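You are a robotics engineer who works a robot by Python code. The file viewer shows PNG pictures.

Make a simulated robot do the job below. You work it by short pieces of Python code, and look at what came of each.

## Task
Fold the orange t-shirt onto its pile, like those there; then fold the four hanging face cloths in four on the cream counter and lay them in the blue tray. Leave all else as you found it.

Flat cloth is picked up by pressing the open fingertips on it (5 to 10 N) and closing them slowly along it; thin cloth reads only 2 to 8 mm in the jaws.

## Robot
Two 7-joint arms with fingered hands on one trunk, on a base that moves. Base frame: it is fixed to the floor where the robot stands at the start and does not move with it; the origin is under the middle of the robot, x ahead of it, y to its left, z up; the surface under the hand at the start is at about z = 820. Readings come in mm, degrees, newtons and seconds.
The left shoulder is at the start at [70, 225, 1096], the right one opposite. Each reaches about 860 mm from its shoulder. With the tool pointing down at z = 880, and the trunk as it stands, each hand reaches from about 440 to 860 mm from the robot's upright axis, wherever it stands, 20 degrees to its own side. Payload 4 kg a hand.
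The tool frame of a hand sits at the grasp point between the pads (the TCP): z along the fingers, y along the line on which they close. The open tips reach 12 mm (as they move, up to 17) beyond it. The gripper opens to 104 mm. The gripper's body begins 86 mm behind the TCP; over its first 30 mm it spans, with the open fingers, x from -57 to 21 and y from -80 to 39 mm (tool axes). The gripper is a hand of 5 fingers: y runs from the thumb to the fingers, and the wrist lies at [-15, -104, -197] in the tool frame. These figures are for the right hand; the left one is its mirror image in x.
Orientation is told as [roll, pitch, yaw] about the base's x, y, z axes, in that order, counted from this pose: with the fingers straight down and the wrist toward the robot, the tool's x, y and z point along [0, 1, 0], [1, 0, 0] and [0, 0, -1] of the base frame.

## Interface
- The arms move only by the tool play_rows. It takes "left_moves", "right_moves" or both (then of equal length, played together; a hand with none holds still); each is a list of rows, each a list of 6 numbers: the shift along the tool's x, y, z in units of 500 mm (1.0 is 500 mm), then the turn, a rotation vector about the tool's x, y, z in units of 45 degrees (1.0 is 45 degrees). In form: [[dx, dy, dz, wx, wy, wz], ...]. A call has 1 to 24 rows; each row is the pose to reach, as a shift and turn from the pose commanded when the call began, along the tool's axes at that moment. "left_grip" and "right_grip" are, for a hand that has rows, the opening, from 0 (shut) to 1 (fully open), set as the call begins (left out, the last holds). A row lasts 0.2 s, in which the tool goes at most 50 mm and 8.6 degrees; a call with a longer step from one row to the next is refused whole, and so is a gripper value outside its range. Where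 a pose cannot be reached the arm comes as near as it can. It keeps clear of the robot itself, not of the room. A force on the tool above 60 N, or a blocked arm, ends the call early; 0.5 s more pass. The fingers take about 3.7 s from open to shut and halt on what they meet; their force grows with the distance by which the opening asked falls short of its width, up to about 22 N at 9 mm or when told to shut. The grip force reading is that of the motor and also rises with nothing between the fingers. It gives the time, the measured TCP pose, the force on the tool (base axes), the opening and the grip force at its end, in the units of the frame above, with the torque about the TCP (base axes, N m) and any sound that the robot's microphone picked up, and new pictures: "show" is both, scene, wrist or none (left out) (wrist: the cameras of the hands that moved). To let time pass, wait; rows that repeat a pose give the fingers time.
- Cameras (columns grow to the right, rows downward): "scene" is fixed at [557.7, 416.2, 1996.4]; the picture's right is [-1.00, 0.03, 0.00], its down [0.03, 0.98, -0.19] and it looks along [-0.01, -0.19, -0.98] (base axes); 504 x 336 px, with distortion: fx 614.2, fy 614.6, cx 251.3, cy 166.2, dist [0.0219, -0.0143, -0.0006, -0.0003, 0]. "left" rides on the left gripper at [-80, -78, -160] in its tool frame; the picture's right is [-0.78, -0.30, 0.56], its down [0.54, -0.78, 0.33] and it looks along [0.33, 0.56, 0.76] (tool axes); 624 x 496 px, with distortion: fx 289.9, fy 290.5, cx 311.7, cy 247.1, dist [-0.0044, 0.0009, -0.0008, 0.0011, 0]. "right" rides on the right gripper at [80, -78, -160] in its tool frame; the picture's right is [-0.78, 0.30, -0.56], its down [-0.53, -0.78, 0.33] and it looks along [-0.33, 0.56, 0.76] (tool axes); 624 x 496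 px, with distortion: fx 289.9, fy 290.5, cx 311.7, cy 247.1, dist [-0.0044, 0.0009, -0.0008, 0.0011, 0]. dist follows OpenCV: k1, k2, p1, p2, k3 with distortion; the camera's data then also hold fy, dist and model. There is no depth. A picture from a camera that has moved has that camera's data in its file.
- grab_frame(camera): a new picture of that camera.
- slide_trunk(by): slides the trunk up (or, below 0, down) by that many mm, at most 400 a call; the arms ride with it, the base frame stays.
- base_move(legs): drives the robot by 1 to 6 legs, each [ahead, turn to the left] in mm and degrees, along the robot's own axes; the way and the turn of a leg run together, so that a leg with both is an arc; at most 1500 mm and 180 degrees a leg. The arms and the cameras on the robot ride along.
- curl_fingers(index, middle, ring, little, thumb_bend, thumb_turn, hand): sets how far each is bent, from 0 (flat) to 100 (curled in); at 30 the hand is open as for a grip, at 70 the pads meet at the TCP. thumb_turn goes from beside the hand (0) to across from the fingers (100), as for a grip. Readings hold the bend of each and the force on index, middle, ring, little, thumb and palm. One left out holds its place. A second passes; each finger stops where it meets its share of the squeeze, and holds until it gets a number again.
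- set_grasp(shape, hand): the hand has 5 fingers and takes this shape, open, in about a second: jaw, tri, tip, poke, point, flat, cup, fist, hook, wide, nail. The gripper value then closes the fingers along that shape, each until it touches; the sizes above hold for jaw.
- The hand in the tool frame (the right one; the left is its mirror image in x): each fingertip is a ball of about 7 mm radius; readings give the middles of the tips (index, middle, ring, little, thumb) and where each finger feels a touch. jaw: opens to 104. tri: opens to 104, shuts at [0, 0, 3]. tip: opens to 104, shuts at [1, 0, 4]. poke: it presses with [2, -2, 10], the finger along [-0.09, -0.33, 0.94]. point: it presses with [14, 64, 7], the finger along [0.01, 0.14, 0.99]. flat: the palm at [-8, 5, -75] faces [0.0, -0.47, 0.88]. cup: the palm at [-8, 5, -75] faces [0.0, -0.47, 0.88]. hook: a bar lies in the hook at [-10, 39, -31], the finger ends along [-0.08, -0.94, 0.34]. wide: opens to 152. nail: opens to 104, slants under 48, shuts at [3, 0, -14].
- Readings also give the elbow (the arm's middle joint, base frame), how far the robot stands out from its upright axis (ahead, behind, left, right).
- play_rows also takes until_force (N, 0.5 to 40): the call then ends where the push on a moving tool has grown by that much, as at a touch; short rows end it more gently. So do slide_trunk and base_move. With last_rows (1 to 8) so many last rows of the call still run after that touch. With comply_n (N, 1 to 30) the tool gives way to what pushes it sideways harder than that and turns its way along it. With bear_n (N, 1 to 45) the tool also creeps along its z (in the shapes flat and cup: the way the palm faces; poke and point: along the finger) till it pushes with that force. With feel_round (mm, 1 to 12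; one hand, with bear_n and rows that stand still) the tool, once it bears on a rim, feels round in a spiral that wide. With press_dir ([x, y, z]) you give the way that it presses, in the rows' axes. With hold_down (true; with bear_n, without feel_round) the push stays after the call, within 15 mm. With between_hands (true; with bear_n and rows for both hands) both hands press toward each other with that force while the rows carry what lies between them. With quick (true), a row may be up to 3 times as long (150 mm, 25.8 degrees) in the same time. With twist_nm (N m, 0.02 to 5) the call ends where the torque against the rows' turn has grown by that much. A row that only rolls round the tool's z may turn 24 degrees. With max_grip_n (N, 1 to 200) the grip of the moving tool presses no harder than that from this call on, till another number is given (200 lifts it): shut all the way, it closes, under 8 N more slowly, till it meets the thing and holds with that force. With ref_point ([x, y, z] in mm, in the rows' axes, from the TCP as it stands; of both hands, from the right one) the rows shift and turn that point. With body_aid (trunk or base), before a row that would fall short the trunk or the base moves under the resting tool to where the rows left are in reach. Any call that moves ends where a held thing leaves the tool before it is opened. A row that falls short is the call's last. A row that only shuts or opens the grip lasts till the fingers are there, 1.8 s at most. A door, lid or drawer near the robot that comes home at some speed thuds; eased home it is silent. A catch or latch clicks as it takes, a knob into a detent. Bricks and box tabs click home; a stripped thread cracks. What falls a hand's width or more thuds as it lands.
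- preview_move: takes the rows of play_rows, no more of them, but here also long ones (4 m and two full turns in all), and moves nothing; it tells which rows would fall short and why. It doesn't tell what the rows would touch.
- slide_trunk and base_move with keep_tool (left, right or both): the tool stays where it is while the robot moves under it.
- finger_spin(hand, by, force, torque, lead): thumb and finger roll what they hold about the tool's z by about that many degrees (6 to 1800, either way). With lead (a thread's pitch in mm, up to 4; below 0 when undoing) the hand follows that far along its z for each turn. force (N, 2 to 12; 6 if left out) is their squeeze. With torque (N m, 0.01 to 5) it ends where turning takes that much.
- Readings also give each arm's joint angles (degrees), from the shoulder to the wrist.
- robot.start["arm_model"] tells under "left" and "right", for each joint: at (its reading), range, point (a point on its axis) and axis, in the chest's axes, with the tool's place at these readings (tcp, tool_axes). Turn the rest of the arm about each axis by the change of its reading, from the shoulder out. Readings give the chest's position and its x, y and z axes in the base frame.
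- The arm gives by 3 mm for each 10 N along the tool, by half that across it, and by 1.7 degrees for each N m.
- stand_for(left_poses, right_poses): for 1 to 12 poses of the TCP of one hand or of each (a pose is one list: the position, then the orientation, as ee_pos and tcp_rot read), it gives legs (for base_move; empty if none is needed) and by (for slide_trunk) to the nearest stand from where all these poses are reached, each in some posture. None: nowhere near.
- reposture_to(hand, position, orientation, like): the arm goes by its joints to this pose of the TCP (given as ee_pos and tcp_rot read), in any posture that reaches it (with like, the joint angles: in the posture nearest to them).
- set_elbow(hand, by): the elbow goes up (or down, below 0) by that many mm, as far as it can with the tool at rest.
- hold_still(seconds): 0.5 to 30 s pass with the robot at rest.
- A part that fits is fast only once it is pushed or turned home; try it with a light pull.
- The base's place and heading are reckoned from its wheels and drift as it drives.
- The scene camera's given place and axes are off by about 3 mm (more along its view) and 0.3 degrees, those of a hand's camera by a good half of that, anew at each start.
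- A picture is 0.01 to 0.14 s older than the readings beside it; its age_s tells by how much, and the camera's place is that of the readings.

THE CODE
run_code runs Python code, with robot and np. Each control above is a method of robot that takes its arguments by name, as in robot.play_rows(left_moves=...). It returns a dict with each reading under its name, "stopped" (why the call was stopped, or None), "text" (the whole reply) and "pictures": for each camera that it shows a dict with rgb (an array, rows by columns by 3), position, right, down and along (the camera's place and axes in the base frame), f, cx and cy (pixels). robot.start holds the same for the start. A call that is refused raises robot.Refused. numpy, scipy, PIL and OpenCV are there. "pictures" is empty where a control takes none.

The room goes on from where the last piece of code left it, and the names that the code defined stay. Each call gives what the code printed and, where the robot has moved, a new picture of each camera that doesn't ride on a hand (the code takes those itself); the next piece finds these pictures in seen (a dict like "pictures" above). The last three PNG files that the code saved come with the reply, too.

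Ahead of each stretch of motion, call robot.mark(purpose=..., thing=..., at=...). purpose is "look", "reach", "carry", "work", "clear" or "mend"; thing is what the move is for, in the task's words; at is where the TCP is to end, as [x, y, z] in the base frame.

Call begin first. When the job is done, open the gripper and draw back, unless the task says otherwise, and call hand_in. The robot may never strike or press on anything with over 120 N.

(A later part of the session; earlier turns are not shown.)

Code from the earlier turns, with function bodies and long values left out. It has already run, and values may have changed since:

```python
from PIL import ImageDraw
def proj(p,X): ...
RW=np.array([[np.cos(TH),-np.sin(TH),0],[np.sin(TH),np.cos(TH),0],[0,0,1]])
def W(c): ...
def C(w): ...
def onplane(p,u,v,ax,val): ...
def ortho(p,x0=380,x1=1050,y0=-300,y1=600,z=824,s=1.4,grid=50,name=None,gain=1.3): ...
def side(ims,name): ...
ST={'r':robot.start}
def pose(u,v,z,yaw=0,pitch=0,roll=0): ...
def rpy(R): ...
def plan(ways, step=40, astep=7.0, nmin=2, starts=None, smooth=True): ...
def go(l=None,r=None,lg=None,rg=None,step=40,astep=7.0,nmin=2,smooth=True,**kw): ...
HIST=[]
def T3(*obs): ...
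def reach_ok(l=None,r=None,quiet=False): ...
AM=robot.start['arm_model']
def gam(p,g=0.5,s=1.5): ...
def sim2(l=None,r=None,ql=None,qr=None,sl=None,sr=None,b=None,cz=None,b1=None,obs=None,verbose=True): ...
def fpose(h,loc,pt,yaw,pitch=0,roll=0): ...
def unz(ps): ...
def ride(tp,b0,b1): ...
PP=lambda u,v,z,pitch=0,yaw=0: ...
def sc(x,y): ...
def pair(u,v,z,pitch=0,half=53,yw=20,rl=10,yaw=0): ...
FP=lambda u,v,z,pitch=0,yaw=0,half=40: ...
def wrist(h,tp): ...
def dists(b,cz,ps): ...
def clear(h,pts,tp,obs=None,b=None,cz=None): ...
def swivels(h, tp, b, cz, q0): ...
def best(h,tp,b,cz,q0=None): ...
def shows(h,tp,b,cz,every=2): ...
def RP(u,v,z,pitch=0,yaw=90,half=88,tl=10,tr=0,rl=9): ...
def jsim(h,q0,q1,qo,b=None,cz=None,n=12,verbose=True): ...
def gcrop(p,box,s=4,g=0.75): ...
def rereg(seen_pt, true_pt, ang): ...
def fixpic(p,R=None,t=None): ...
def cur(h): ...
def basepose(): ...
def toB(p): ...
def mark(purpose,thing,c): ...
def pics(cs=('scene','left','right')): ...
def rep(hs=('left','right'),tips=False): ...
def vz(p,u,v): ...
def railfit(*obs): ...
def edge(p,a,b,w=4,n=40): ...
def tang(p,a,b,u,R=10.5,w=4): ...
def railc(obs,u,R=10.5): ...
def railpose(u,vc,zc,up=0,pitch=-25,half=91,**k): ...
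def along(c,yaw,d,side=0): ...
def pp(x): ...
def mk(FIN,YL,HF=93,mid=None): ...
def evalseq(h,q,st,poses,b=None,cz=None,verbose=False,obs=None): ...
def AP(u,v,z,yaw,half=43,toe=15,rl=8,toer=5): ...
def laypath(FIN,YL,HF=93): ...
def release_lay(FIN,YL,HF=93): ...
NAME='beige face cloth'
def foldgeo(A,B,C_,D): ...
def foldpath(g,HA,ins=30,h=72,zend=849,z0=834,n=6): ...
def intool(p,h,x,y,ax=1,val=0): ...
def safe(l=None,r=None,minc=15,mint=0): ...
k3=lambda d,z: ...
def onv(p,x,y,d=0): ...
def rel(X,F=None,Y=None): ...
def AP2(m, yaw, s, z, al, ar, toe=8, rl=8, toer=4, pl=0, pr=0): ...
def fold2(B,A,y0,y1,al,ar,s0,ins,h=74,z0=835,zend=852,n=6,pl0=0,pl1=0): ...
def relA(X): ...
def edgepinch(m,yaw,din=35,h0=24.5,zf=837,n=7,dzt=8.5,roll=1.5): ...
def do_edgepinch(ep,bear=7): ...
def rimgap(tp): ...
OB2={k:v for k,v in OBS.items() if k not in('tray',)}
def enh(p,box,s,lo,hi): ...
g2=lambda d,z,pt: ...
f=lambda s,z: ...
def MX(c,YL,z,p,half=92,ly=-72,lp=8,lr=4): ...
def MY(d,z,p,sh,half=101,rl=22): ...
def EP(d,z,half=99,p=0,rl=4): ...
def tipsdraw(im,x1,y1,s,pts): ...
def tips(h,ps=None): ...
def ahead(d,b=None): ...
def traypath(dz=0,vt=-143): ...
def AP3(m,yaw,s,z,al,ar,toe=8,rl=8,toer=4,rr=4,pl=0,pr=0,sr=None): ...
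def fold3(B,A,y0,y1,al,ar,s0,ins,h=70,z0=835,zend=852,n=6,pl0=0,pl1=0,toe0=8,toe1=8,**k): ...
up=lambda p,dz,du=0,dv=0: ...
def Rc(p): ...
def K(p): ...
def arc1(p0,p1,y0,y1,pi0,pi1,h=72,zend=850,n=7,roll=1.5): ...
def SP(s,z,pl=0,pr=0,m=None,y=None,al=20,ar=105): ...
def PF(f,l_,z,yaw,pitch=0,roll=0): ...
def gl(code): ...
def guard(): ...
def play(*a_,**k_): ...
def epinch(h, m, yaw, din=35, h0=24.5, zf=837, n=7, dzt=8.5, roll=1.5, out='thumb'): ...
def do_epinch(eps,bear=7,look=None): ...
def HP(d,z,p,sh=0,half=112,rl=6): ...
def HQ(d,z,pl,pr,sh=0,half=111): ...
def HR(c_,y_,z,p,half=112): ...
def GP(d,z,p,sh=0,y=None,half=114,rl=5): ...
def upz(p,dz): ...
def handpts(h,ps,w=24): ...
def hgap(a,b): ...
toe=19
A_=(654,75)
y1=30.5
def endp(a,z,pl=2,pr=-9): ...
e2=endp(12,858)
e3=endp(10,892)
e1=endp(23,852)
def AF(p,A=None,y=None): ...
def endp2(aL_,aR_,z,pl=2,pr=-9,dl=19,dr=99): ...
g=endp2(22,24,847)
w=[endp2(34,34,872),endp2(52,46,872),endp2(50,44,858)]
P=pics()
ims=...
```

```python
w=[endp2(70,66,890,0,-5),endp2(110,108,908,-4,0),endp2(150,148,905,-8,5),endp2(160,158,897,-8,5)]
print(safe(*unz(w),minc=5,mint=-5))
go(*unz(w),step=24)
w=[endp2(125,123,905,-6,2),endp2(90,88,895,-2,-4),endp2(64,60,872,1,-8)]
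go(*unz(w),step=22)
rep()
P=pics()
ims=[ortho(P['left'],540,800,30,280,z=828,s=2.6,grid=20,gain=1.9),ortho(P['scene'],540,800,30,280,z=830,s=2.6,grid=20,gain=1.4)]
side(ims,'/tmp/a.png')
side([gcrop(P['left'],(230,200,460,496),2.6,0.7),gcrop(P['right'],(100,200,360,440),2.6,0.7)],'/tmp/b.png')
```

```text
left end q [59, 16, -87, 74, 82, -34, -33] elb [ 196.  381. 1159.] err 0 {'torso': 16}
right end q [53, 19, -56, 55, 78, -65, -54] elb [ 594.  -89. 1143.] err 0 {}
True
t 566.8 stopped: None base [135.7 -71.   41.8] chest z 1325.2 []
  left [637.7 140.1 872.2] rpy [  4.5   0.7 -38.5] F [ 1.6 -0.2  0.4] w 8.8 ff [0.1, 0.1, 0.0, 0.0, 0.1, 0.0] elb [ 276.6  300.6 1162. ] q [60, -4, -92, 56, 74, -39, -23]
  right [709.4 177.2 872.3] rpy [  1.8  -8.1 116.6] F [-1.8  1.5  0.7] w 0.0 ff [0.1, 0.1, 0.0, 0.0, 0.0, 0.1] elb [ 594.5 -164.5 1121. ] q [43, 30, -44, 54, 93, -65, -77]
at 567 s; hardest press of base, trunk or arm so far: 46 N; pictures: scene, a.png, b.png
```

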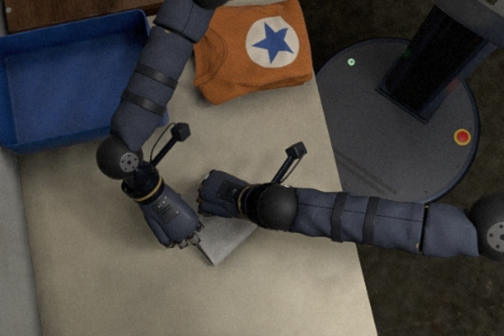

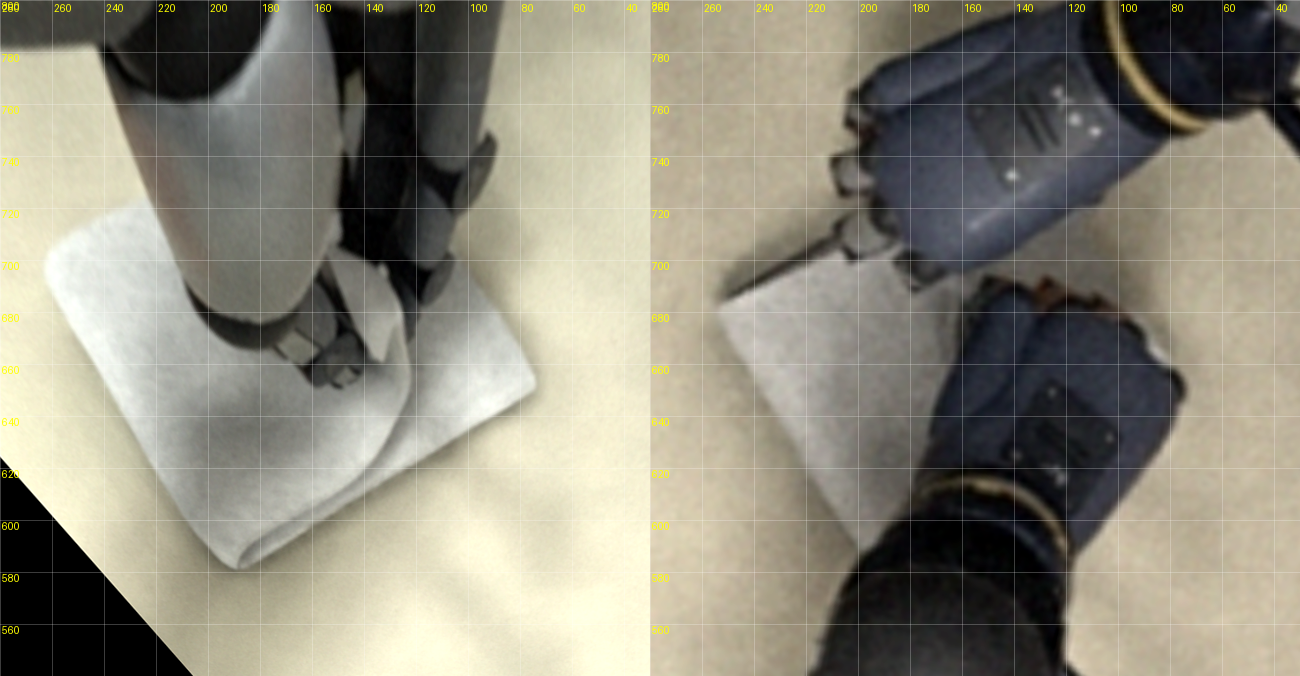

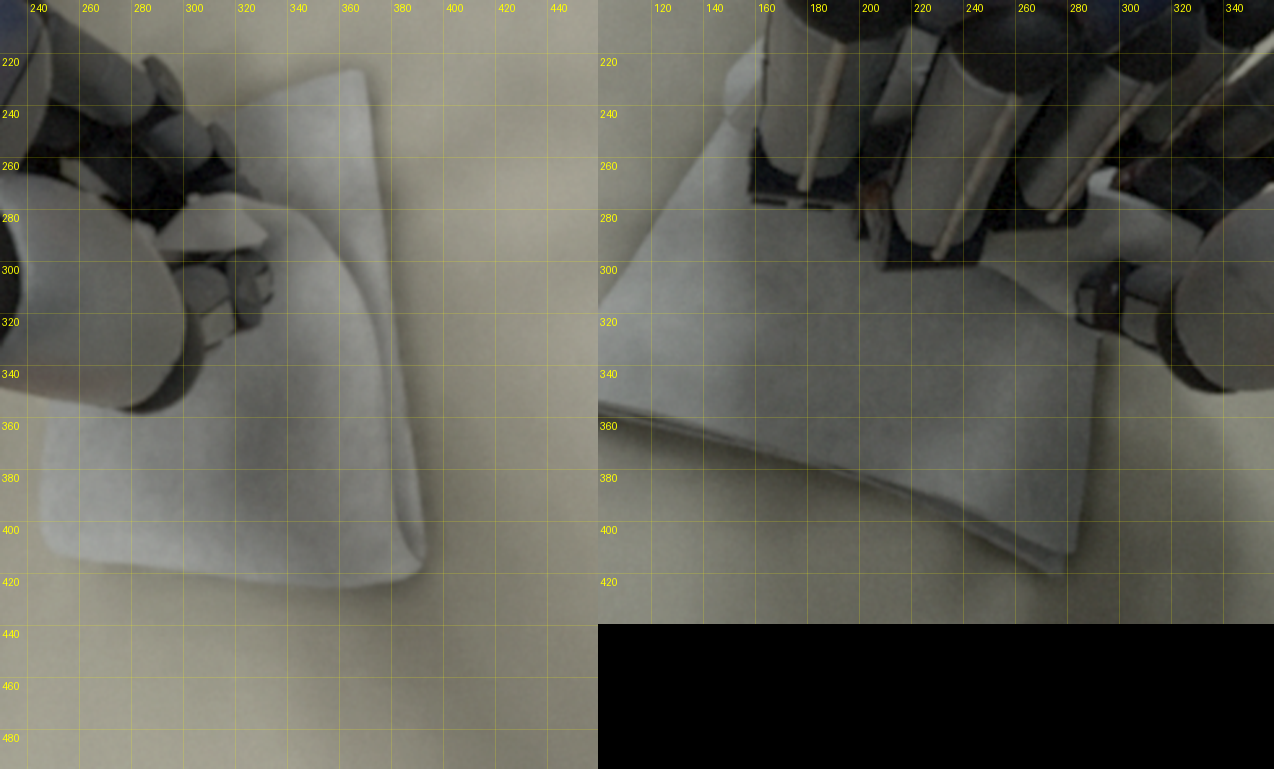

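```python
mark('work',NAME,endp2(42,38,851)[1])
go(*unz([endp2(50,46,859),endp2(42,38,851)]),step=16)
mark('clear',NAME,endp2(14,12,890)[1])
go(*endp2(36,32,850),lg=0.27,rg=0.27,nmin=5)
w=[endp2(16,14,850),endp2(8,8,862),endp2(10,10,892)]
print(reach_ok(*unz(w)))
go(*unz(w),step=18)
rep()
P=pics()
ims=[ortho(P['left'],540,800,30,280,z=828,s=2.6,grid=20,gain=1.9),ortho(P['right'],540,800,30,280,z=830,s=2.6,grid=20,gain=2)]
side(ims,'/tmp/a.png')
side([gam(P['left'],0.7,1),gam(P['right'],0.7,1)],'/tmp/c.png')
```

```text
True
t 571.5 stopped: None base [135.6 -70.9  41.8] chest z 1325.6 []
  left [665.   93.3 891.3] rpy [  4.5   2.1 -38.2] F [ 0.6  1.6 -1.6] w 29.2 ff [0.1, 0.0, 0.1, 0.1, 0.1, 0.0] elb [ 308.1  258.4 1178. ] q [62, -13, -93, 49, 74, -41, -19]
  right [734.1 133.5 891.9] rpy [  2.1  -8.8 116.6] F [-0.3  2.1 -1.4] w 27.9 ff [0.0, 0.1, 0.0, 0.0, 0.0, 0.0] elb [ 604.4 -197.5 1132. ] q [42, 36, -43, 56, 98, -69, -79]
at 571 s; hardest press of base, trunk or arm so far: 46 N; pictures: scene, a.png, c.png
```

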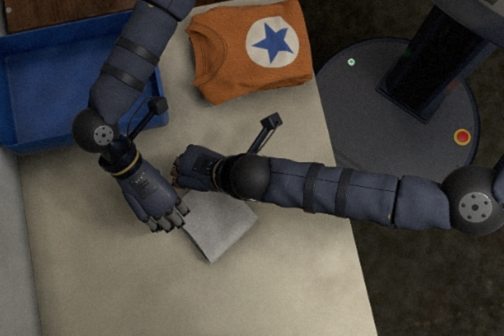

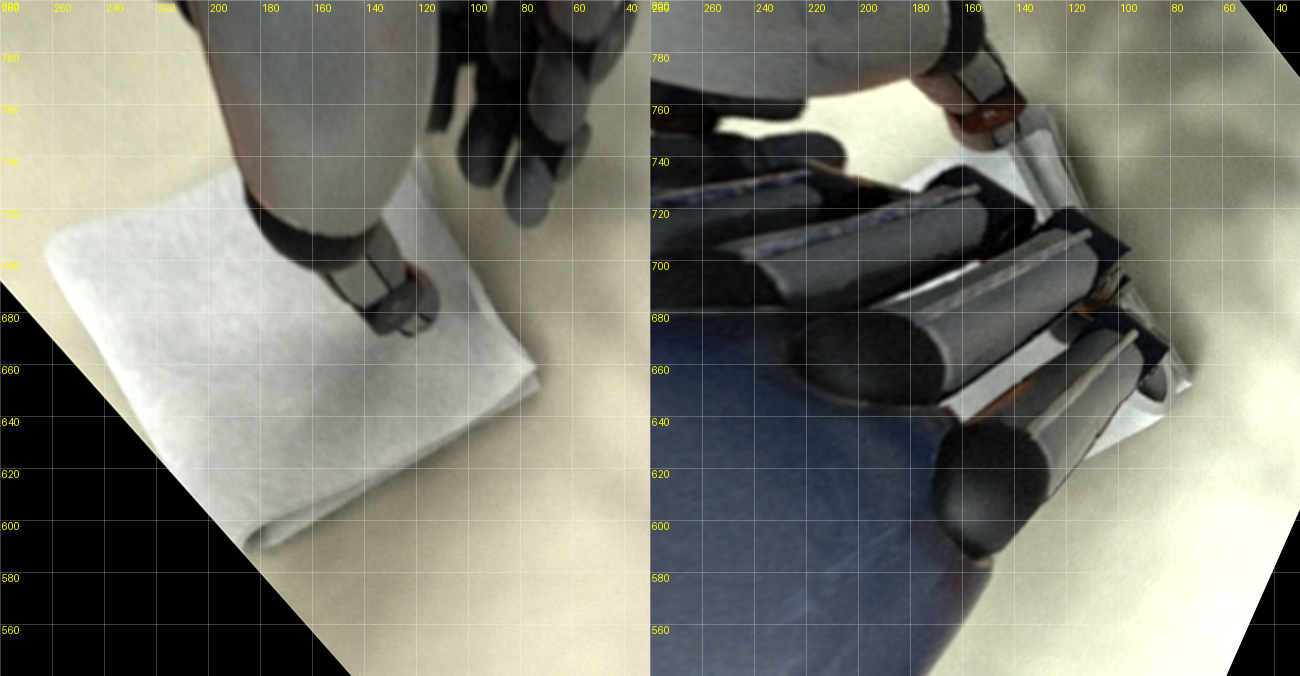

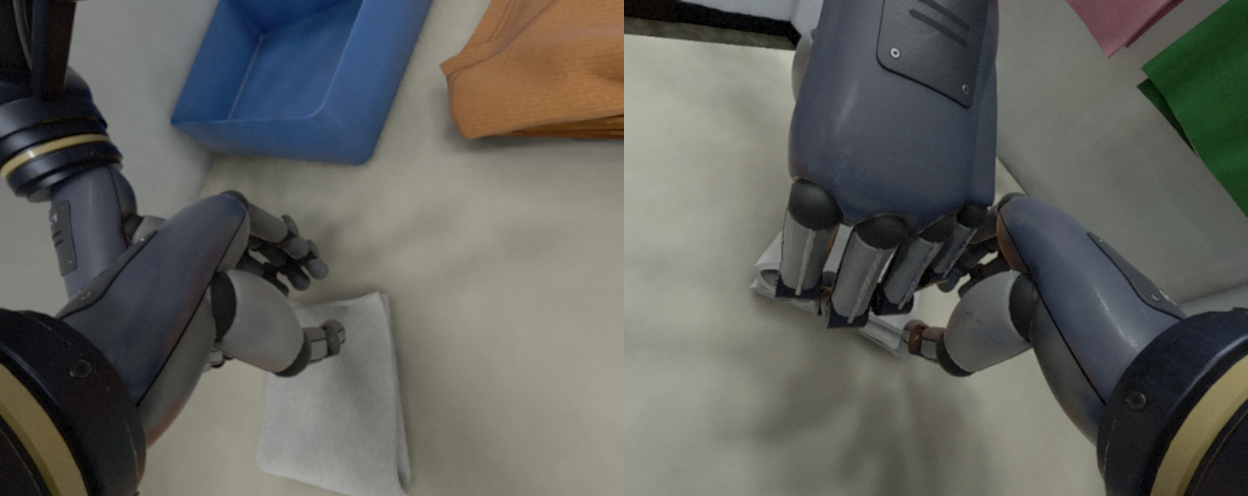

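```python
m=(620,127);ym=31.5
ep=epinch('right',along(m,ym,0,3),ym,din=40,h0=27.5,zf=837.3,n=7,dzt=8.8,roll=1.5)
Lw=[pose(610,170,915,-30,0,3),pose(545,270,950,-5,-8,0),pose(510,320,985,20,-15,-3)]
Rw=[pose(730,135,900,100,-8,2),pose(675,135,895,60,-9,2),upz(ep[0],26)]
pl=plan({'left':Lw,'right':Rw});print([round(hgap(a,b)) for a,b in zip(pl['left'],pl['right'])])
ok=safe(Lw,Rw,minc=12,mint=-3);print(ok)
if ok:
    mark('reach',NAME,ep[0])
    go(Lw,Rw,lg=0.31,rg=0.39)
    rep(tips=True)
    P=pics()
    ims=[tipsdraw(ortho(P[c],540,800,30,280,z=828,s=2.6,grid=20,gain=g_),800,280,2.6,tips('right',ep[0])) for c,g_ in (('right',2),('scene',1.4))]
    side(ims,'/tmp/a.png')
    side([gam(P['left'],0.7,1),gam(P['right'],0.7,1)],'/tmp/c.png')
```

```text
[2, 6, 19, 36, 53, 69, 84, 100, 116, 117, 108, 103, 102, 102]
left end q [49, 37, -75, 111, 15, -57, 61] elb [  76.  421. 1150.] err 0 {'torso': 12}
right end q [5, 23, -32, 106, -12, -65, 52] elb [ 447. -252. 1019.] err 0 {}
True
t 574.8 stopped: None base [135.6 -70.9  41.8] chest z 1325.1 []
  left [511.8 321.3 985.2] rpy [ -3.  -15.3  19.8] F [ 0.6  2.  -0.1] w 32.3 ff [0.0, 0.0, 0.0, 0.1, 0.0, 0.1] elb [  74.   415.2 1142. ] q [48, 36, -72, 110, 16, -57, 58]
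    tips [[535.8, 323.2, 987.0], [531.3, 339.6, 986.8], [524.2, 355.3, 990.8], [519.0, 368.8, 1002.0], [490.7, 313.6, 976.1]]
  right [628.9 136.7 863. ] rpy [ 1.7 -9.4 31.3] F [-0.4  1.5  1. ] w 40.5 ff [0.1, 0.0, 0.1, 0.0, 0.0, 0.1] elb [ 441.8 -249.8 1017. ] q [4, 22, -31, 106, -12, -64, 51]
    tips [[649.0, 156.1, 864.2], [657.8, 140.8, 862.5], [666.7, 126.9, 867.2], [674.9, 114.6, 878.4], [605.9, 123.2, 855.1]]
at 575 s; hardest press of base, trunk or arm so far: 46 N; pictures: scene, a.png, c.png
```

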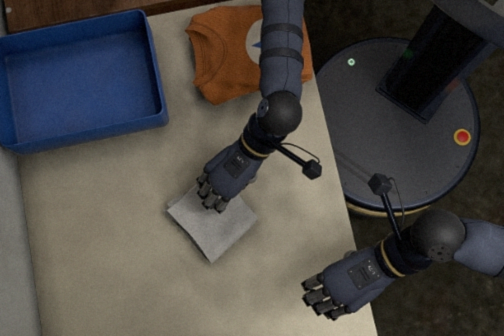

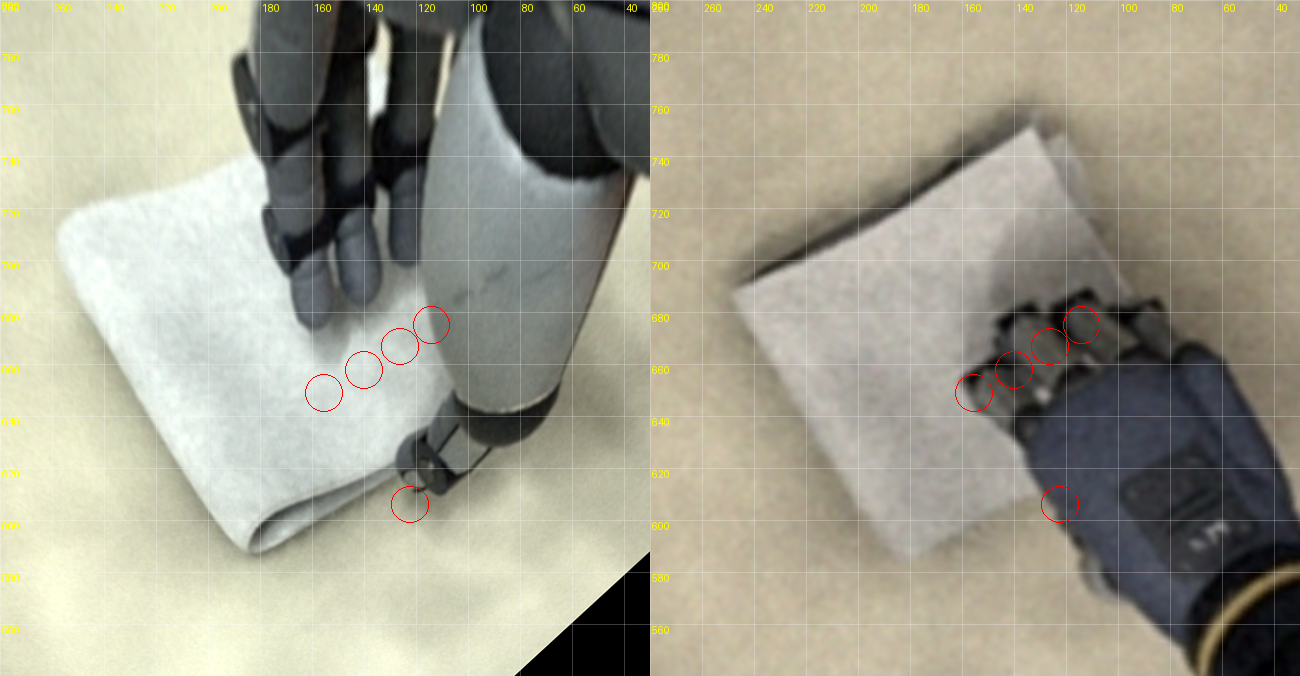

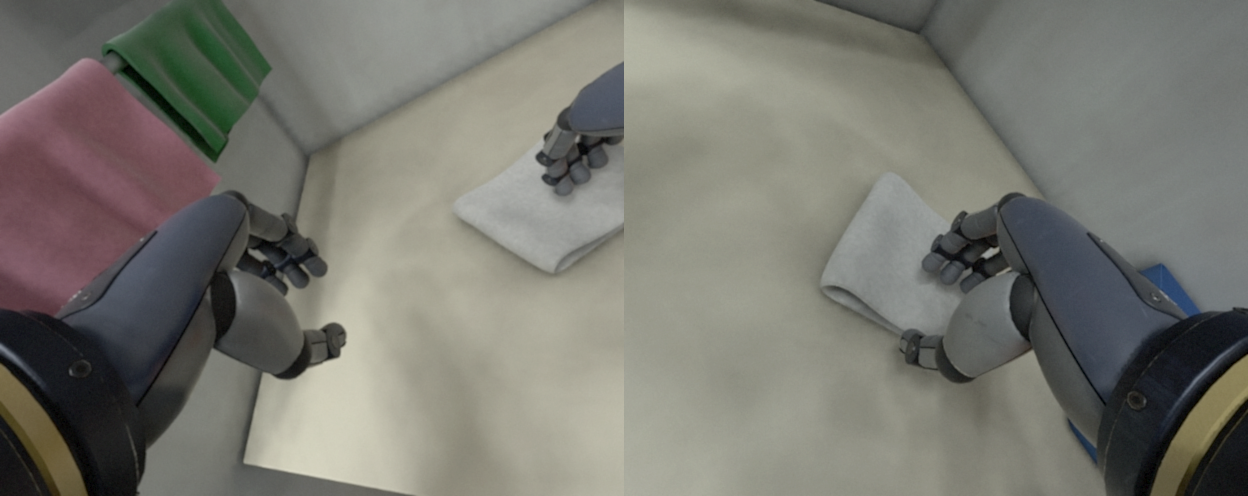

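```python
do_epinch({'right':ep})
mark('carry',NAME,traypath()[-1])
p0=cur('right')[0]
go(r=pose(*along(p0,ym,10),p0[2]+42,ym,-28,1),step=18)
rep(('right',),tips=True)
P=pics()
side([gcrop(P['left'],(400,60,624,300),2.8,0.7),gcrop(P['right'],(160,160,420,400),2.8,0.7)],'/tmp/b.png')
```

```text
t 577.1 stopped: None base [135.6 -70.9  41.8] chest z 1325.1 []
  right [629.1 136.9 837.3] rpy [ 1.6 -9.8 31.3] F [0.3 1.1 6.9] w 40.8 ff [0.0, 0.0, 0.0, 0.0, 0.0, 0.1] elb [ 434.8 -249.2 1015. ] q [3, 21, -31, 101, -14, -60, 52]
    tips [[649.2, 156.1, 838.7], [658.0, 141.7, 837.2], [666.8, 128.4, 841.8], [674.9, 114.7, 852.9], [606.1, 123.4, 829.3]]
t 579.6 stopped: None base [135.8 -70.9  41.8] chest z 1325.0 []
  right [643.  144.8 839.5] rpy [  1.2 -30.8  32. ] F [-0.7  1.   6. ] w 5.1 ff [0.0, 0.0, 0.0, 0.0, 0.0, 0.0] elb [ 380.4 -258.4 1004. ] q [-5, 15, -27, 96, -50, -39, 71]
    tips [[647.5, 155.8, 840.7], [656.8, 140.8, 839.0], [661.8, 122.3, 839.8], [663.9, 107.0, 850.6], [634.3, 138.3, 830.2]]
t 580.9 stopped: None base [135.6 -70.9  41.8] chest z 1325.1 []
  right [652.  149.6 879.2] rpy [  1.  -27.8  31.7] F [-0.3  0.5 -0.2] w 1.0 ff [0.0, 0.1, 0.0, 0.1, 0.0, 0.0] elb [ 403.4 -256.5 1008. ] q [-2, 18, -28, 103, -36, -47, 60]
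    tips [[657.5, 157.9, 879.6], [663.6, 145.7, 877.0], [665.7, 126.2, 878.3], [672.1, 111.5, 889.9], [643.0, 144.3, 869.4]]
at 581 s; hardest press of base, trunk or arm so far: 46 N; pictures: scene, b.png
```

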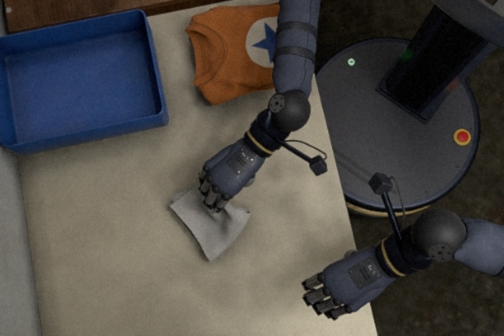

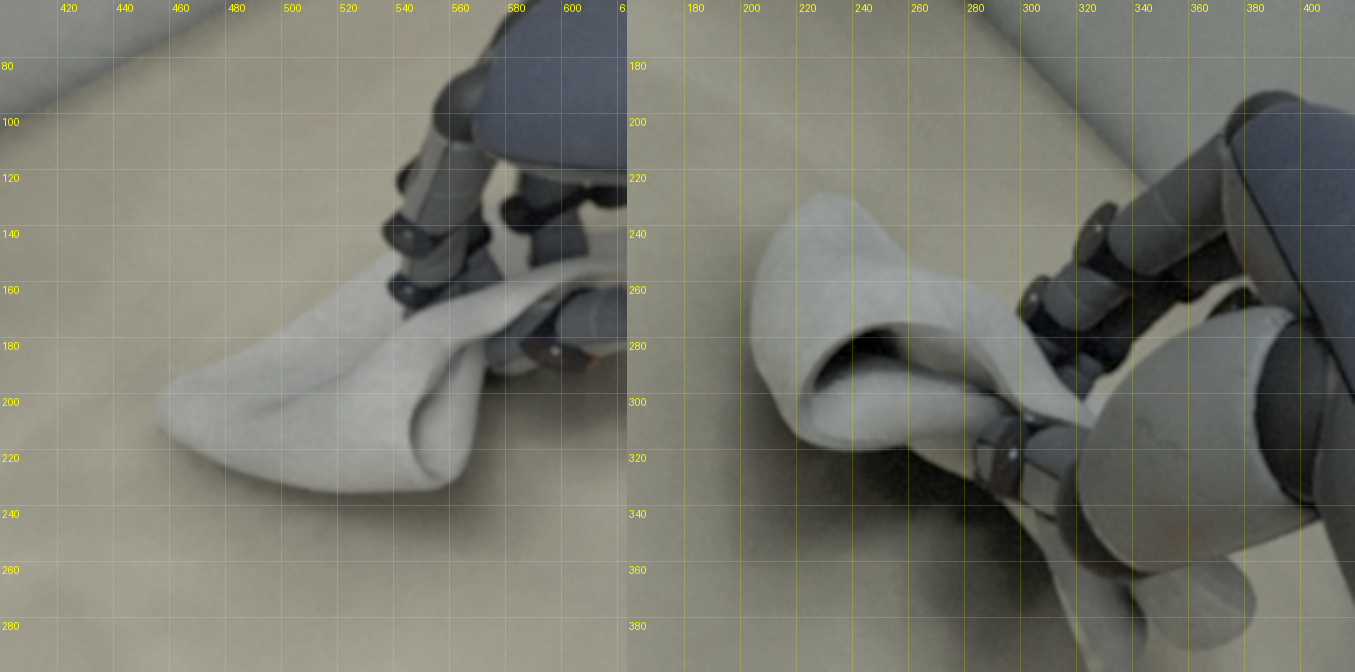

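```python
go(r=[pose(*along(p0,ym,35),925,ym,-28,1),pose(*along(p0,ym,70,-5),990,28,-28,0.5)],step=25)
rep(('right',),tips=True)
P=pics()
side([gcrop(P['left'],(380,20,624,280),2.6,0.7),gcrop(P['right'],(160,180,440,460),2.4,0.7)],'/tmp/b.png')
```

```text
t 583.0 stopped: None base [135.6 -70.9  41.8] chest z 1325.6 []
  right [705.7 177.  990.3] rpy [  0.7 -28.   27.9] F [-1.3  0.8 -0.1] w 0.0 ff [0.0, 0.0, 0.0, 0.1, 0.0, 0.0] elb [ 461.8 -207.2 1020. ] q [12, 18, -26, 110, -23, -64, 48]
    tips [[707.4, 189.0, 988.3], [715.5, 176.1, 986.0], [715.8, 152.9, 989.8], [723.0, 137.6, 1001.2], [695.1, 172.2, 979.7]]
at 584 s; hardest press of base, trunk or arm so far: 46 N; pictures: scene, b.png
```

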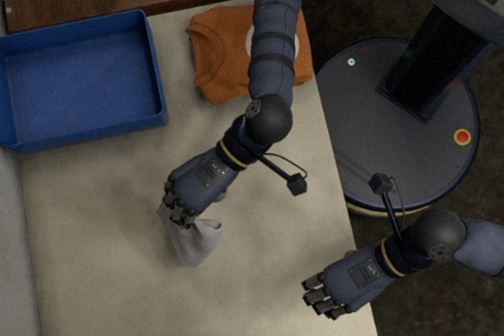

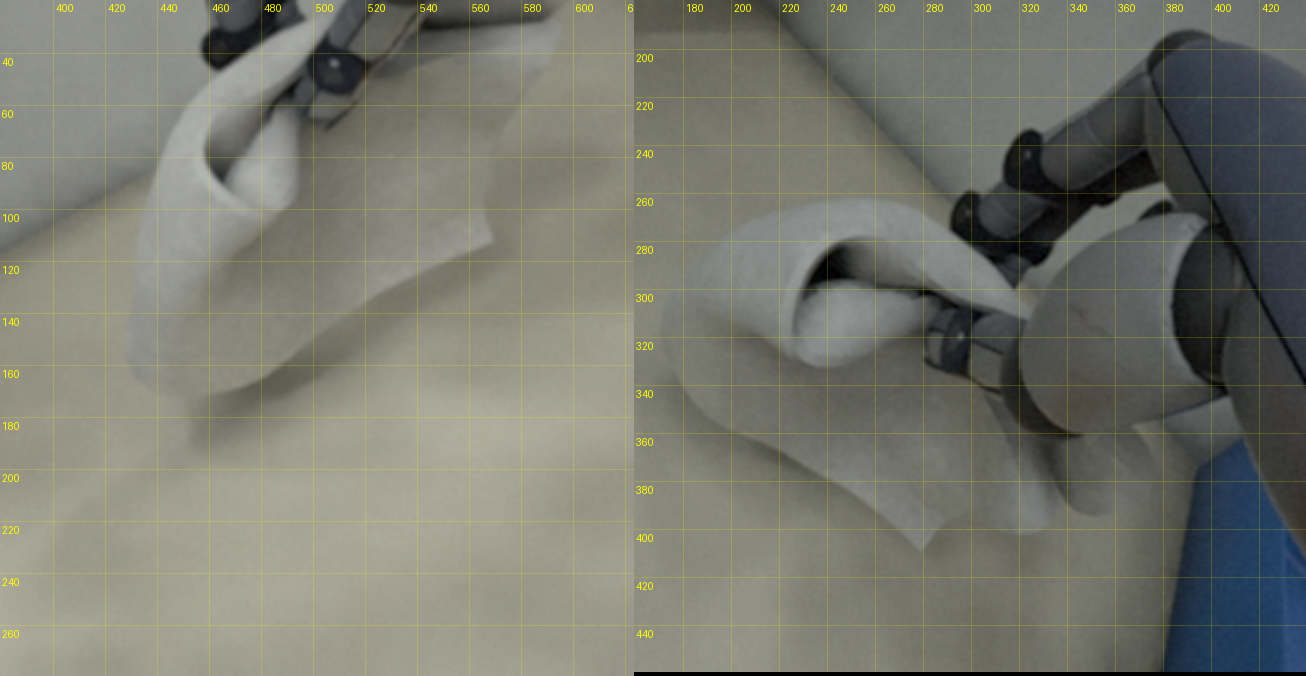

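```python
tp=traypath(0,-140)
o,Q=evalseq('right',ST['r']['right_joint angles'],cur('right'),tp,verbose=True,obs=OB2)
print([rimgap(x) for x in tp], reach_ok(None,tp))
if max(x[0] for x in o)<4:
    go(r=tp[:3],step=36)
    rep(('right',),tips=True)
    P=pics()
    side([gcrop(P['scene'],(0,0,220,200),3.2,0.7),gcrop(P['right'],(140,180,440,480),2.2,0.7)],'/tmp/b.png')
```

```text
r [ 790.   30. 1085.] (0, 21, 53, 'torso') [9, 30, -8, 123, -16, -76, 47] [ 494. -272. 1045.]
   r [ 872. -140. 1085.] (0, 21, 79, 'torso') [-12, 37, 15, 117, -24, -54, 60] [ 447. -367. 1067.]
   r [ 948. -140.  992.] (0, 30, 54, 'fan') [-1, 32, 11, 90, -37, -35, 70] [ 469. -315. 1048.]
   r [ 938. -140.  966.] (0, 54, 56, 'fan') [-2, 31, 10, 89, -36, -36, 69] [ 463. -316. 1045.]
   r [ 903. -140.  935.] (0, 51, 61, 'fan') [-6, 32, 8, 93, -28, -41, 66] [ 449. -332. 1048.]
   r [ 865. -140.  896.] (0, 48, 67, 'fan') [-9, 35, 6, 96, -15, -48, 62] [ 447. -348. 1055.]
   r [ 833. -140.  864.] (0, 48, 58, 'trayR') [-9, 38, 3, 96, 0, -55, 56] [ 459. -357. 1066.]
   r [ 823. -140.  851.] (0, 49, 54, 'trayR') [-7, 39, 2, 94, 7, -58, 53] [ 467. -357. 1070.]
[170, 177, 99, 83, 67, 44, 26, 22] True
t 587.6 stopped: None base [135.6 -70.9  41.8] chest z 1325.1 []
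  right [ 946.6 -142.   991.6] rpy [ -0.2 -44.9  -0.1] F [-0.6  0.6  2.3] w 0.0 ff [0.1, 0.1, 0.0, 0.1, 0.0, 0.0] elb [ 463.8 -311.2 1044. ] q [-1, 31, 12, 90, -36, -35, 68]
    tips [[953.5, -135.0, 992.3], [956.2, -152.5, 991.1], [946.2, -170.4, 990.3], [939.8, -184.7, 1001.5], [939.6, -143.9, 979.2]]
at 588 s; hardest press of base, trunk or arm so far: 46 N; pictures: scene, b.png
```

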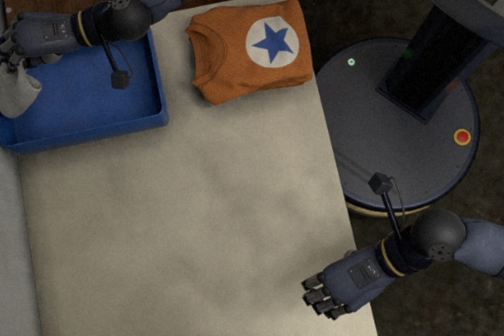

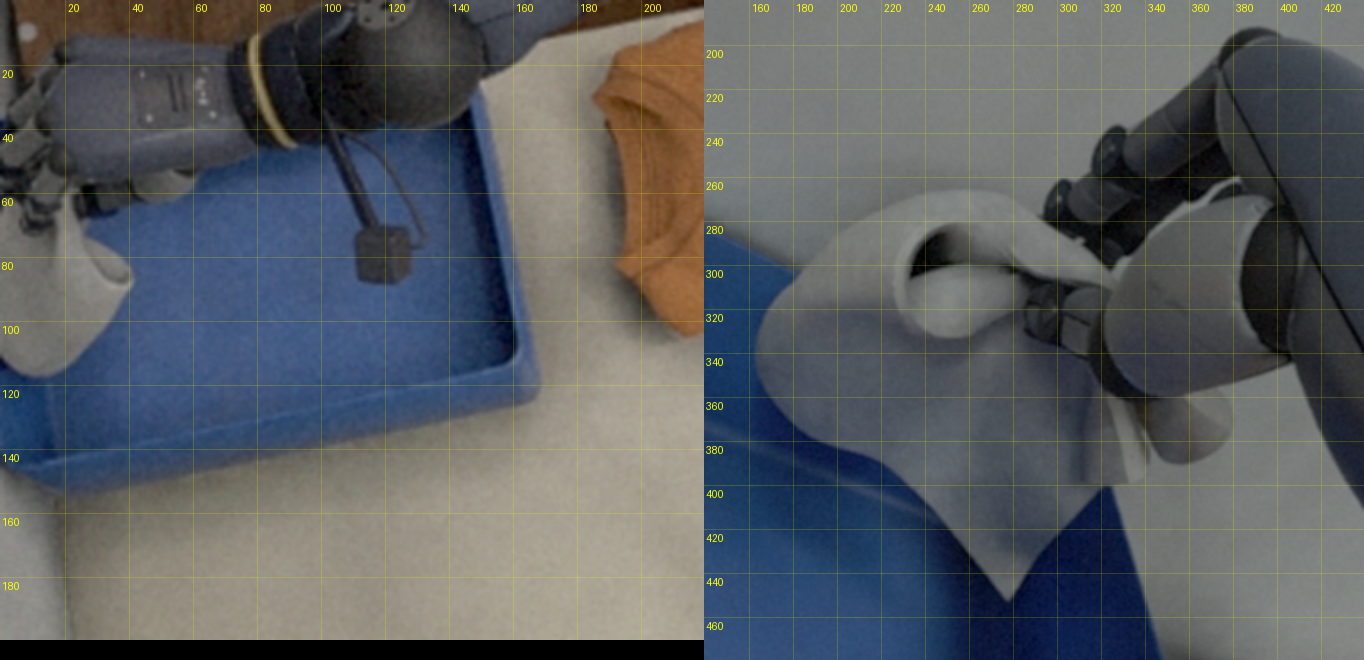

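```python
H0=HIST[-2]
try: print(T3(H0['left'],(568,112),H0['right'],(280,408)))
except Exception as e: print(e)
```

```text
too many values to unpack (expected 3)
at 588 s; hardest press of base, trunk or arm so far: 46 N; pictures: none, as the robot has not moved
```

```python
print(T3((H0['left'],568,112),(H0['right'],280,408)))
print(T3((H0['left'],435,165),(H0['right'],177,335)))
for z in (840,850,860,870): print(z,onplane(P['right'],277,452,2,z))
```

```text
(array([725.7, 126. , 883.6]), [0.5, 0.5])
(array([675.8, 233. , 918.7]), [12.5, 12.5])
840 [ 974.9 -230.7  840. ]
850 [ 965.5 -222.7  850. ]
860 [ 956.1 -214.7  860. ]
870 [ 946.7 -206.6  870. ]
at 588 s; hardest press of base, trunk or arm so far: 46 N; pictures: none, as the robot has not moved
```

```python
vt=-139
tp=traypath(0,vt)
go(r=tp[3:],step=26)
rep(('right',))
P=pics(('right',));a=gcrop(P['right'],(140,140,440,440),2.2,0.7)
mark('clear',NAME,pose(812,vt,930))
go(r=pose(817,vt,854,0,-3),rg=0.27,nmin=5)
go(r=[pose(806,vt,868,0,2),pose(812,vt,930,0,0),pose(790,vt+30,985,8,-5)],step=28)
rep(('right',))
P=pics()
side([a,gcrop(P['right'],(140,140,440,440),2.2,0.7)],'/tmp/b.png')
side([gcrop(P['scene'],(0,0,220,200),3.2,0.7),ortho(P['right'],720,1010,-250,-20,z=830,s=2.2,grid=20,gain=2)],'/tmp/a.png')
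```

```text
t 590.7 stopped: None base [135.7 -71.   41.8] chest z 1325.4 []
  right [ 822.8 -138.6  852.7] rpy [ 0.1 -5.2 -0.2] F [1.4 0.5 3.4] w 0.0 ff [0.0, 0.1, 0.0, 0.0, 0.0, 0.0] elb [ 463.7 -352.2 1065. ] q [-7, 38, 3, 94, 6, -59, 52]
STOP stopped in row 3 (right hand): the held thing left the tool; the commanded pose is now the measured one
t 593.1 stopped: stopped in row 3 (right hand): the held thing left the tool; the commanded pose is now the measured one base [135.6 -70.9  41.8] chest z 1325.4 []
  right [ 810.3 -139.2  904.3] rpy [-0.1  1.4  0.2] F [ 0.7  1.7 -2.3] w 27.9 ff [0.0, 0.1, 0.0, 0.1, 0.0, 0.0] elb [ 483.4 -364.9 1085. ] q [-6, 43, 6, 101, 18, -72, 48]
at 593 s; hardest press of base, trunk or arm so far: 46 N; pictures: scene, b.png, a.png
```

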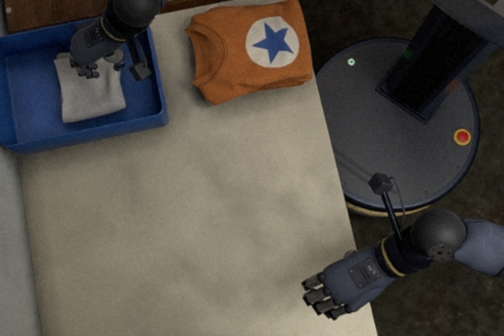

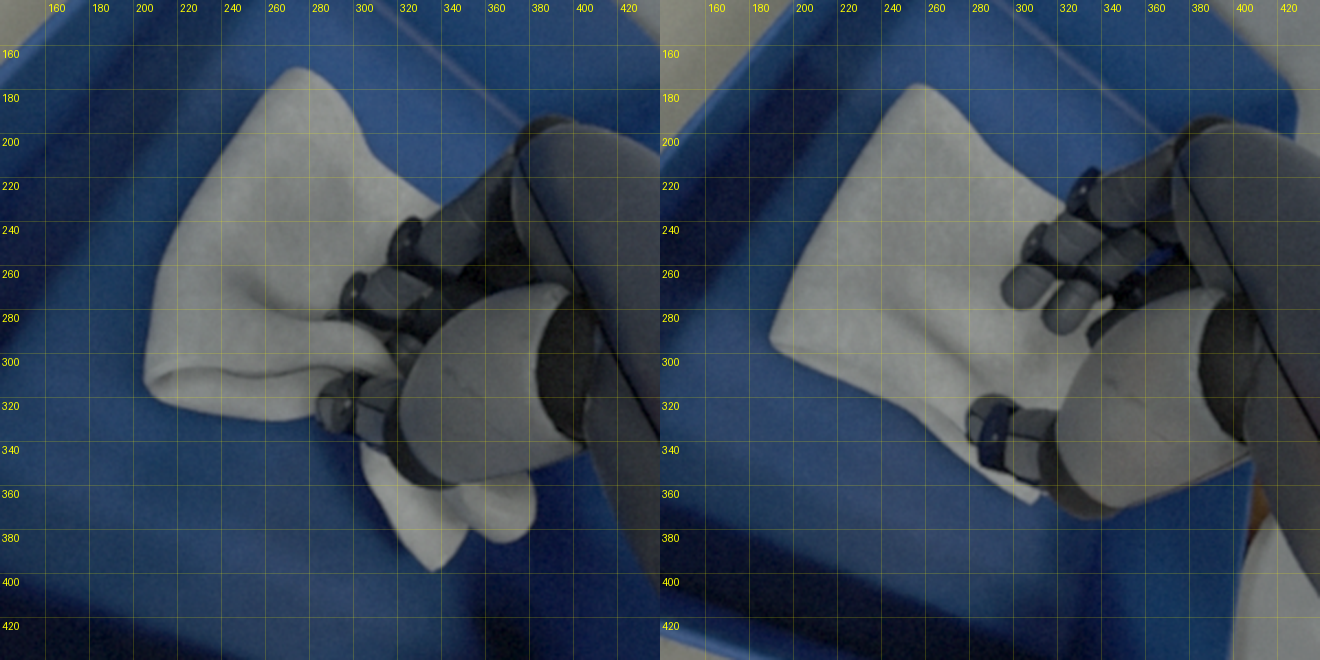

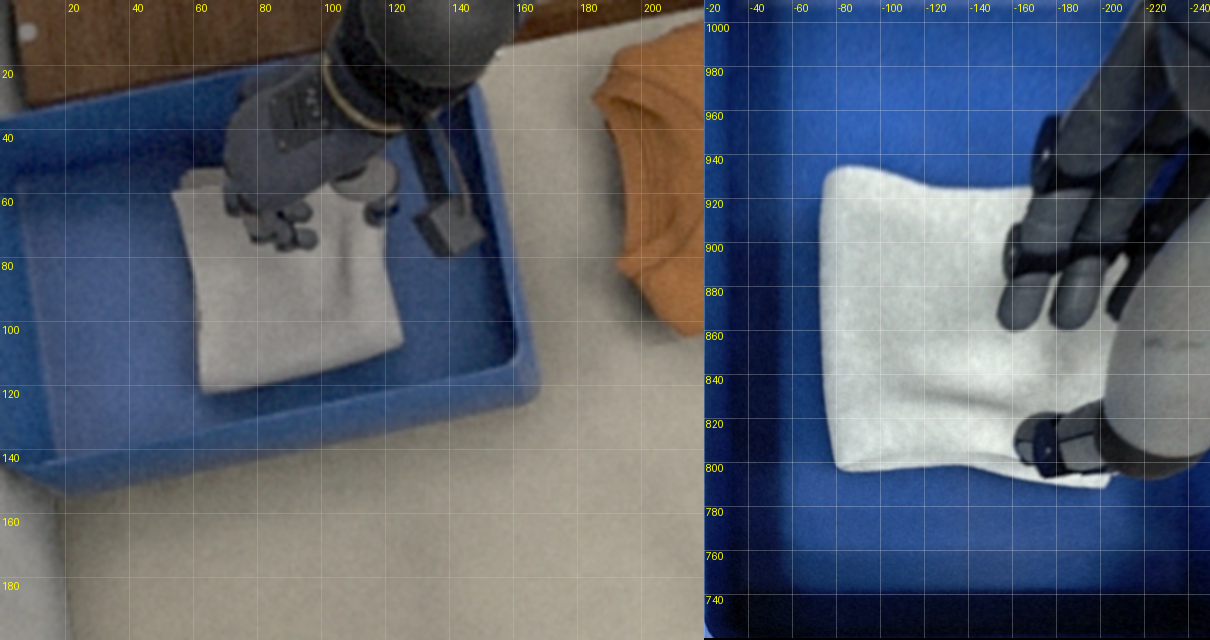

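```python
NAME='pink face cloth'
print(AM['left']['range'],AM['right']['range'])
PIT=-28
hv=railpose(538,458,1161,up=55,pitch=PIT);g0=railpose(538,458,1161,up=0,pitch=PIT)
print(hv[0][0],hv[1][0],g0[0][0],g0[1][0])
Lw=[pose(500,322,1040,30,-18,-4),pose(470,335,1130,52,-24,-6),pose(452,385,1215,72,-27,-8),hv[0],g0[0]]
Rw=[pose(805,-125,985,4,-5),pose(720,80,1100,40,-16,4),pose(645,330,1215,80,-26,8),hv[1],g0[1]]
o,Q=evalseq('left',ST['r']['left_joint angles'],cur('left'),Lw,verbose=True)
o,Q=evalseq('right',ST['r']['right_joint angles'],cur('right'),Rw,verbose=True,obs=OB2)
print(reach_ok(Lw,Rw))
```

```text
[[-66.0, 170.0], [-23.0, 147.0], [-147.0, 147.0], [2.0, 144.0], [-164.0, 164.0], [-115.0, 115.0], [-172.0, 172.0]] [[-66.0, 170.0], [-23.0, 147.0], [-147.0, 147.0], [2.0, 144.0], [-164.0, 164.0], [-115.0, 115.0], [-172.0, 172.0]]
[ 447.   430.6 1212.5] [ 629.   430.6 1212.5] [ 447.   456.5 1163.9] [ 629.   456.5 1163.9]
   l [ 500.  322. 1040.] (0, 25, 82, 'torso') [48, 35, -68, 119, 11, -72, 66] [  79.  416. 1144.]
   l [ 470.  335. 1130.] (0, 12, 73, 'torso') [52, 29, -64, 129, 2, -103, 76] [ 119.  411. 1149.]
   l [ 452.  385. 1215.] (0, 3, 72, 'torso') [96, 32, -93, 125, 33, -112, 113] [ 146.  454. 1354.]
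   l [ 447.  431. 1212.] (0, 2, 81, 'upr') [99, 32, -98, 118, 36, -113, 112] [ 145.  453. 1368.]
   l [ 447.  456. 1164.] (0, 4, 62, 'lowc') [95, 35, -102, 116, 30, -107, 114] [ 134.  459. 1345.]
   r [ 805. -125.  985.] (0, 30, 49, 'fan') [-8, 47, 10, 114, 18, -77, 48] [ 492. -381. 1101.]
   r [ 720.   80. 1100.] (0, 18, 62, 'fan') [17, 44, -11, 126, 28, -77, 35] [ 556. -302. 1102.]
   r [ 645.  330. 1215.] (0, 19, 61, 'torso') [54, 20, -30, 94, 54, -67, 3] [ 603.  -95. 1154.]
   r [ 629.  431. 1212.] (0, 30, 43, 'torso') [63, 7, -33, 68, 64, -59, -16] [ 582.  -13. 1193.]
   r [ 629.  456. 1164.] (0, 26, 36, 'upc') [62, 3, -33, 59, 65, -54, -23] [ 566.    1. 1184.]
True
at 593 s; hardest press of base, trunk or arm so far: 46 N; pictures: scene
```

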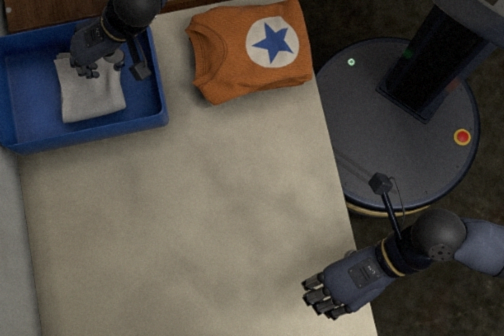

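```python
mark('reach',NAME,g0[1])
Lw=[pose(505,322,1030,28,-20,-4),pose(480,335,1125,50,-28,-6),pose(455,385,1215,72,-30,-8),hv[0]]
Rw=Rw[:4]
go(Lw,Rw,lg=0.31,rg=0.31,step=42)
rep(tips=True)
P=pics()
side([gam(P['left'],0.7,1),gam(P['right'],0.7,1)],'/tmp/c.png')
```

```text
t 597.6 stopped: None base [135.6 -70.9  41.8] chest z 1325.9 []
  left [ 447.4  429.8 1212.5] rpy [ -3.7 -27.6  78.8] F [2.4 1.7 1.7] w 32.3 ff [0.0, 0.0, 0.0, 0.1, 0.0, 0.0] elb [ 199.7  313.8 1095. ] q [43, 5, -33, 118, -33, -114, 44]
    tips [[458.0, 450.5, 1219.3], [441.6, 455.2, 1219.2], [424.4, 456.4, 1222.6], [409.5, 456.7, 1233.4], [443.6, 410.3, 1198.8]]
  right [ 628.4  430.5 1212.4] rpy [  9.  -28.1  90.1] F [-0.9  0.4 -0.2] w 32.0 ff [0.1, 0.1, 0.0, 0.0, 0.0, 0.1] elb [ 586.  -17. 1198.] q [64, 8, -35, 67, 66, -58, -16]
    tips [[621.6, 452.1, 1220.6], [638.5, 453.5, 1218.1], [655.3, 453.8, 1220.2], [672.3, 451.1, 1229.6], [627.7, 410.6, 1198.4]]
at 598 s; hardest press of base, trunk or arm so far: 46 N; pictures: scene, c.png
```

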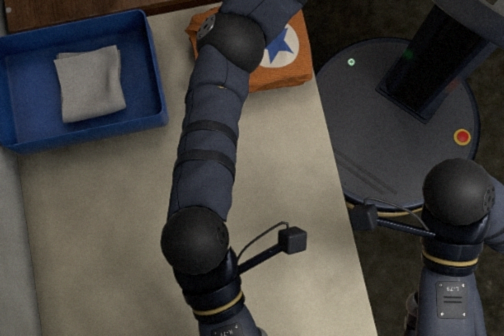

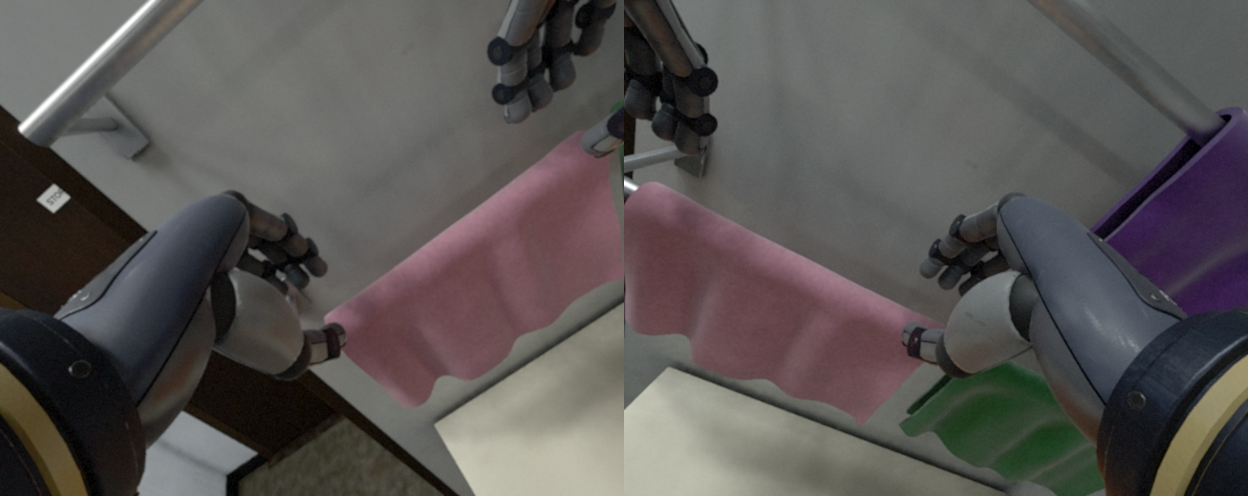

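```python
def pj(p,X): return proj(p,np.atleast_2d(np.array(X,float))@RW.T)
def overlay(p,pts,g=0.7,s=1,col=(255,255,0)):
    im=gam(p,g,s);d=ImageDraw.Draw(im)
    for x,y in pj(p,pts): d.ellipse([x*s-2,y*s-2,x*s+2,y*s+2],outline=col)
    return im
def silh(p,u,vc,zc,R):
    c=C(p['position']);dv,dz=vc-c[1],zc-c[2];L=np.hypot(dv,dz);a=np.arctan2(dz,dv)+np.arcsin(R/L);l=np.sqrt(L*L-R*R)
    return (u,c[1]+l*np.cos(a),c[2]+l*np.sin(a))
side([overlay(P[c],[silh(P[c],u,458,1161,10.5) for u in range(400,700,20)],s=1.1) for c in ('left','right')],'/tmp/c.png')
print(rpy(hv[0][1]),C(P['left']['position']),C(P['right']['position']))
for c,px in (('left',(327,316)),('left',(581,130)),('right',(30,182)),('right',(5,205))):
    print(c,px,onplane(P[c],*px,2,1166),onplane(P[c],*px,1,455))
```

```text
[ -3.7 -27.5  78.7] [ 487.3  273.4 1322.2] [ 573.6  280.8 1327. ]
left (327, 316) [ 434.2  470.  1166. ] [ 438.3  455.  1177.9]
left (581, 130) [ 680.2  471.  1166. ] [ 664.5  455.  1178.7]
right (30, 182) [ 424.5  468.9 1166. ] [ 435.5  455.  1177.9]
right (5, 205) [ 435.1  439.1 1166. ] [ 421.2  455.  1149.9]
at 598 s; hardest press of base, trunk or arm so far: 46 N; pictures: c.png
```

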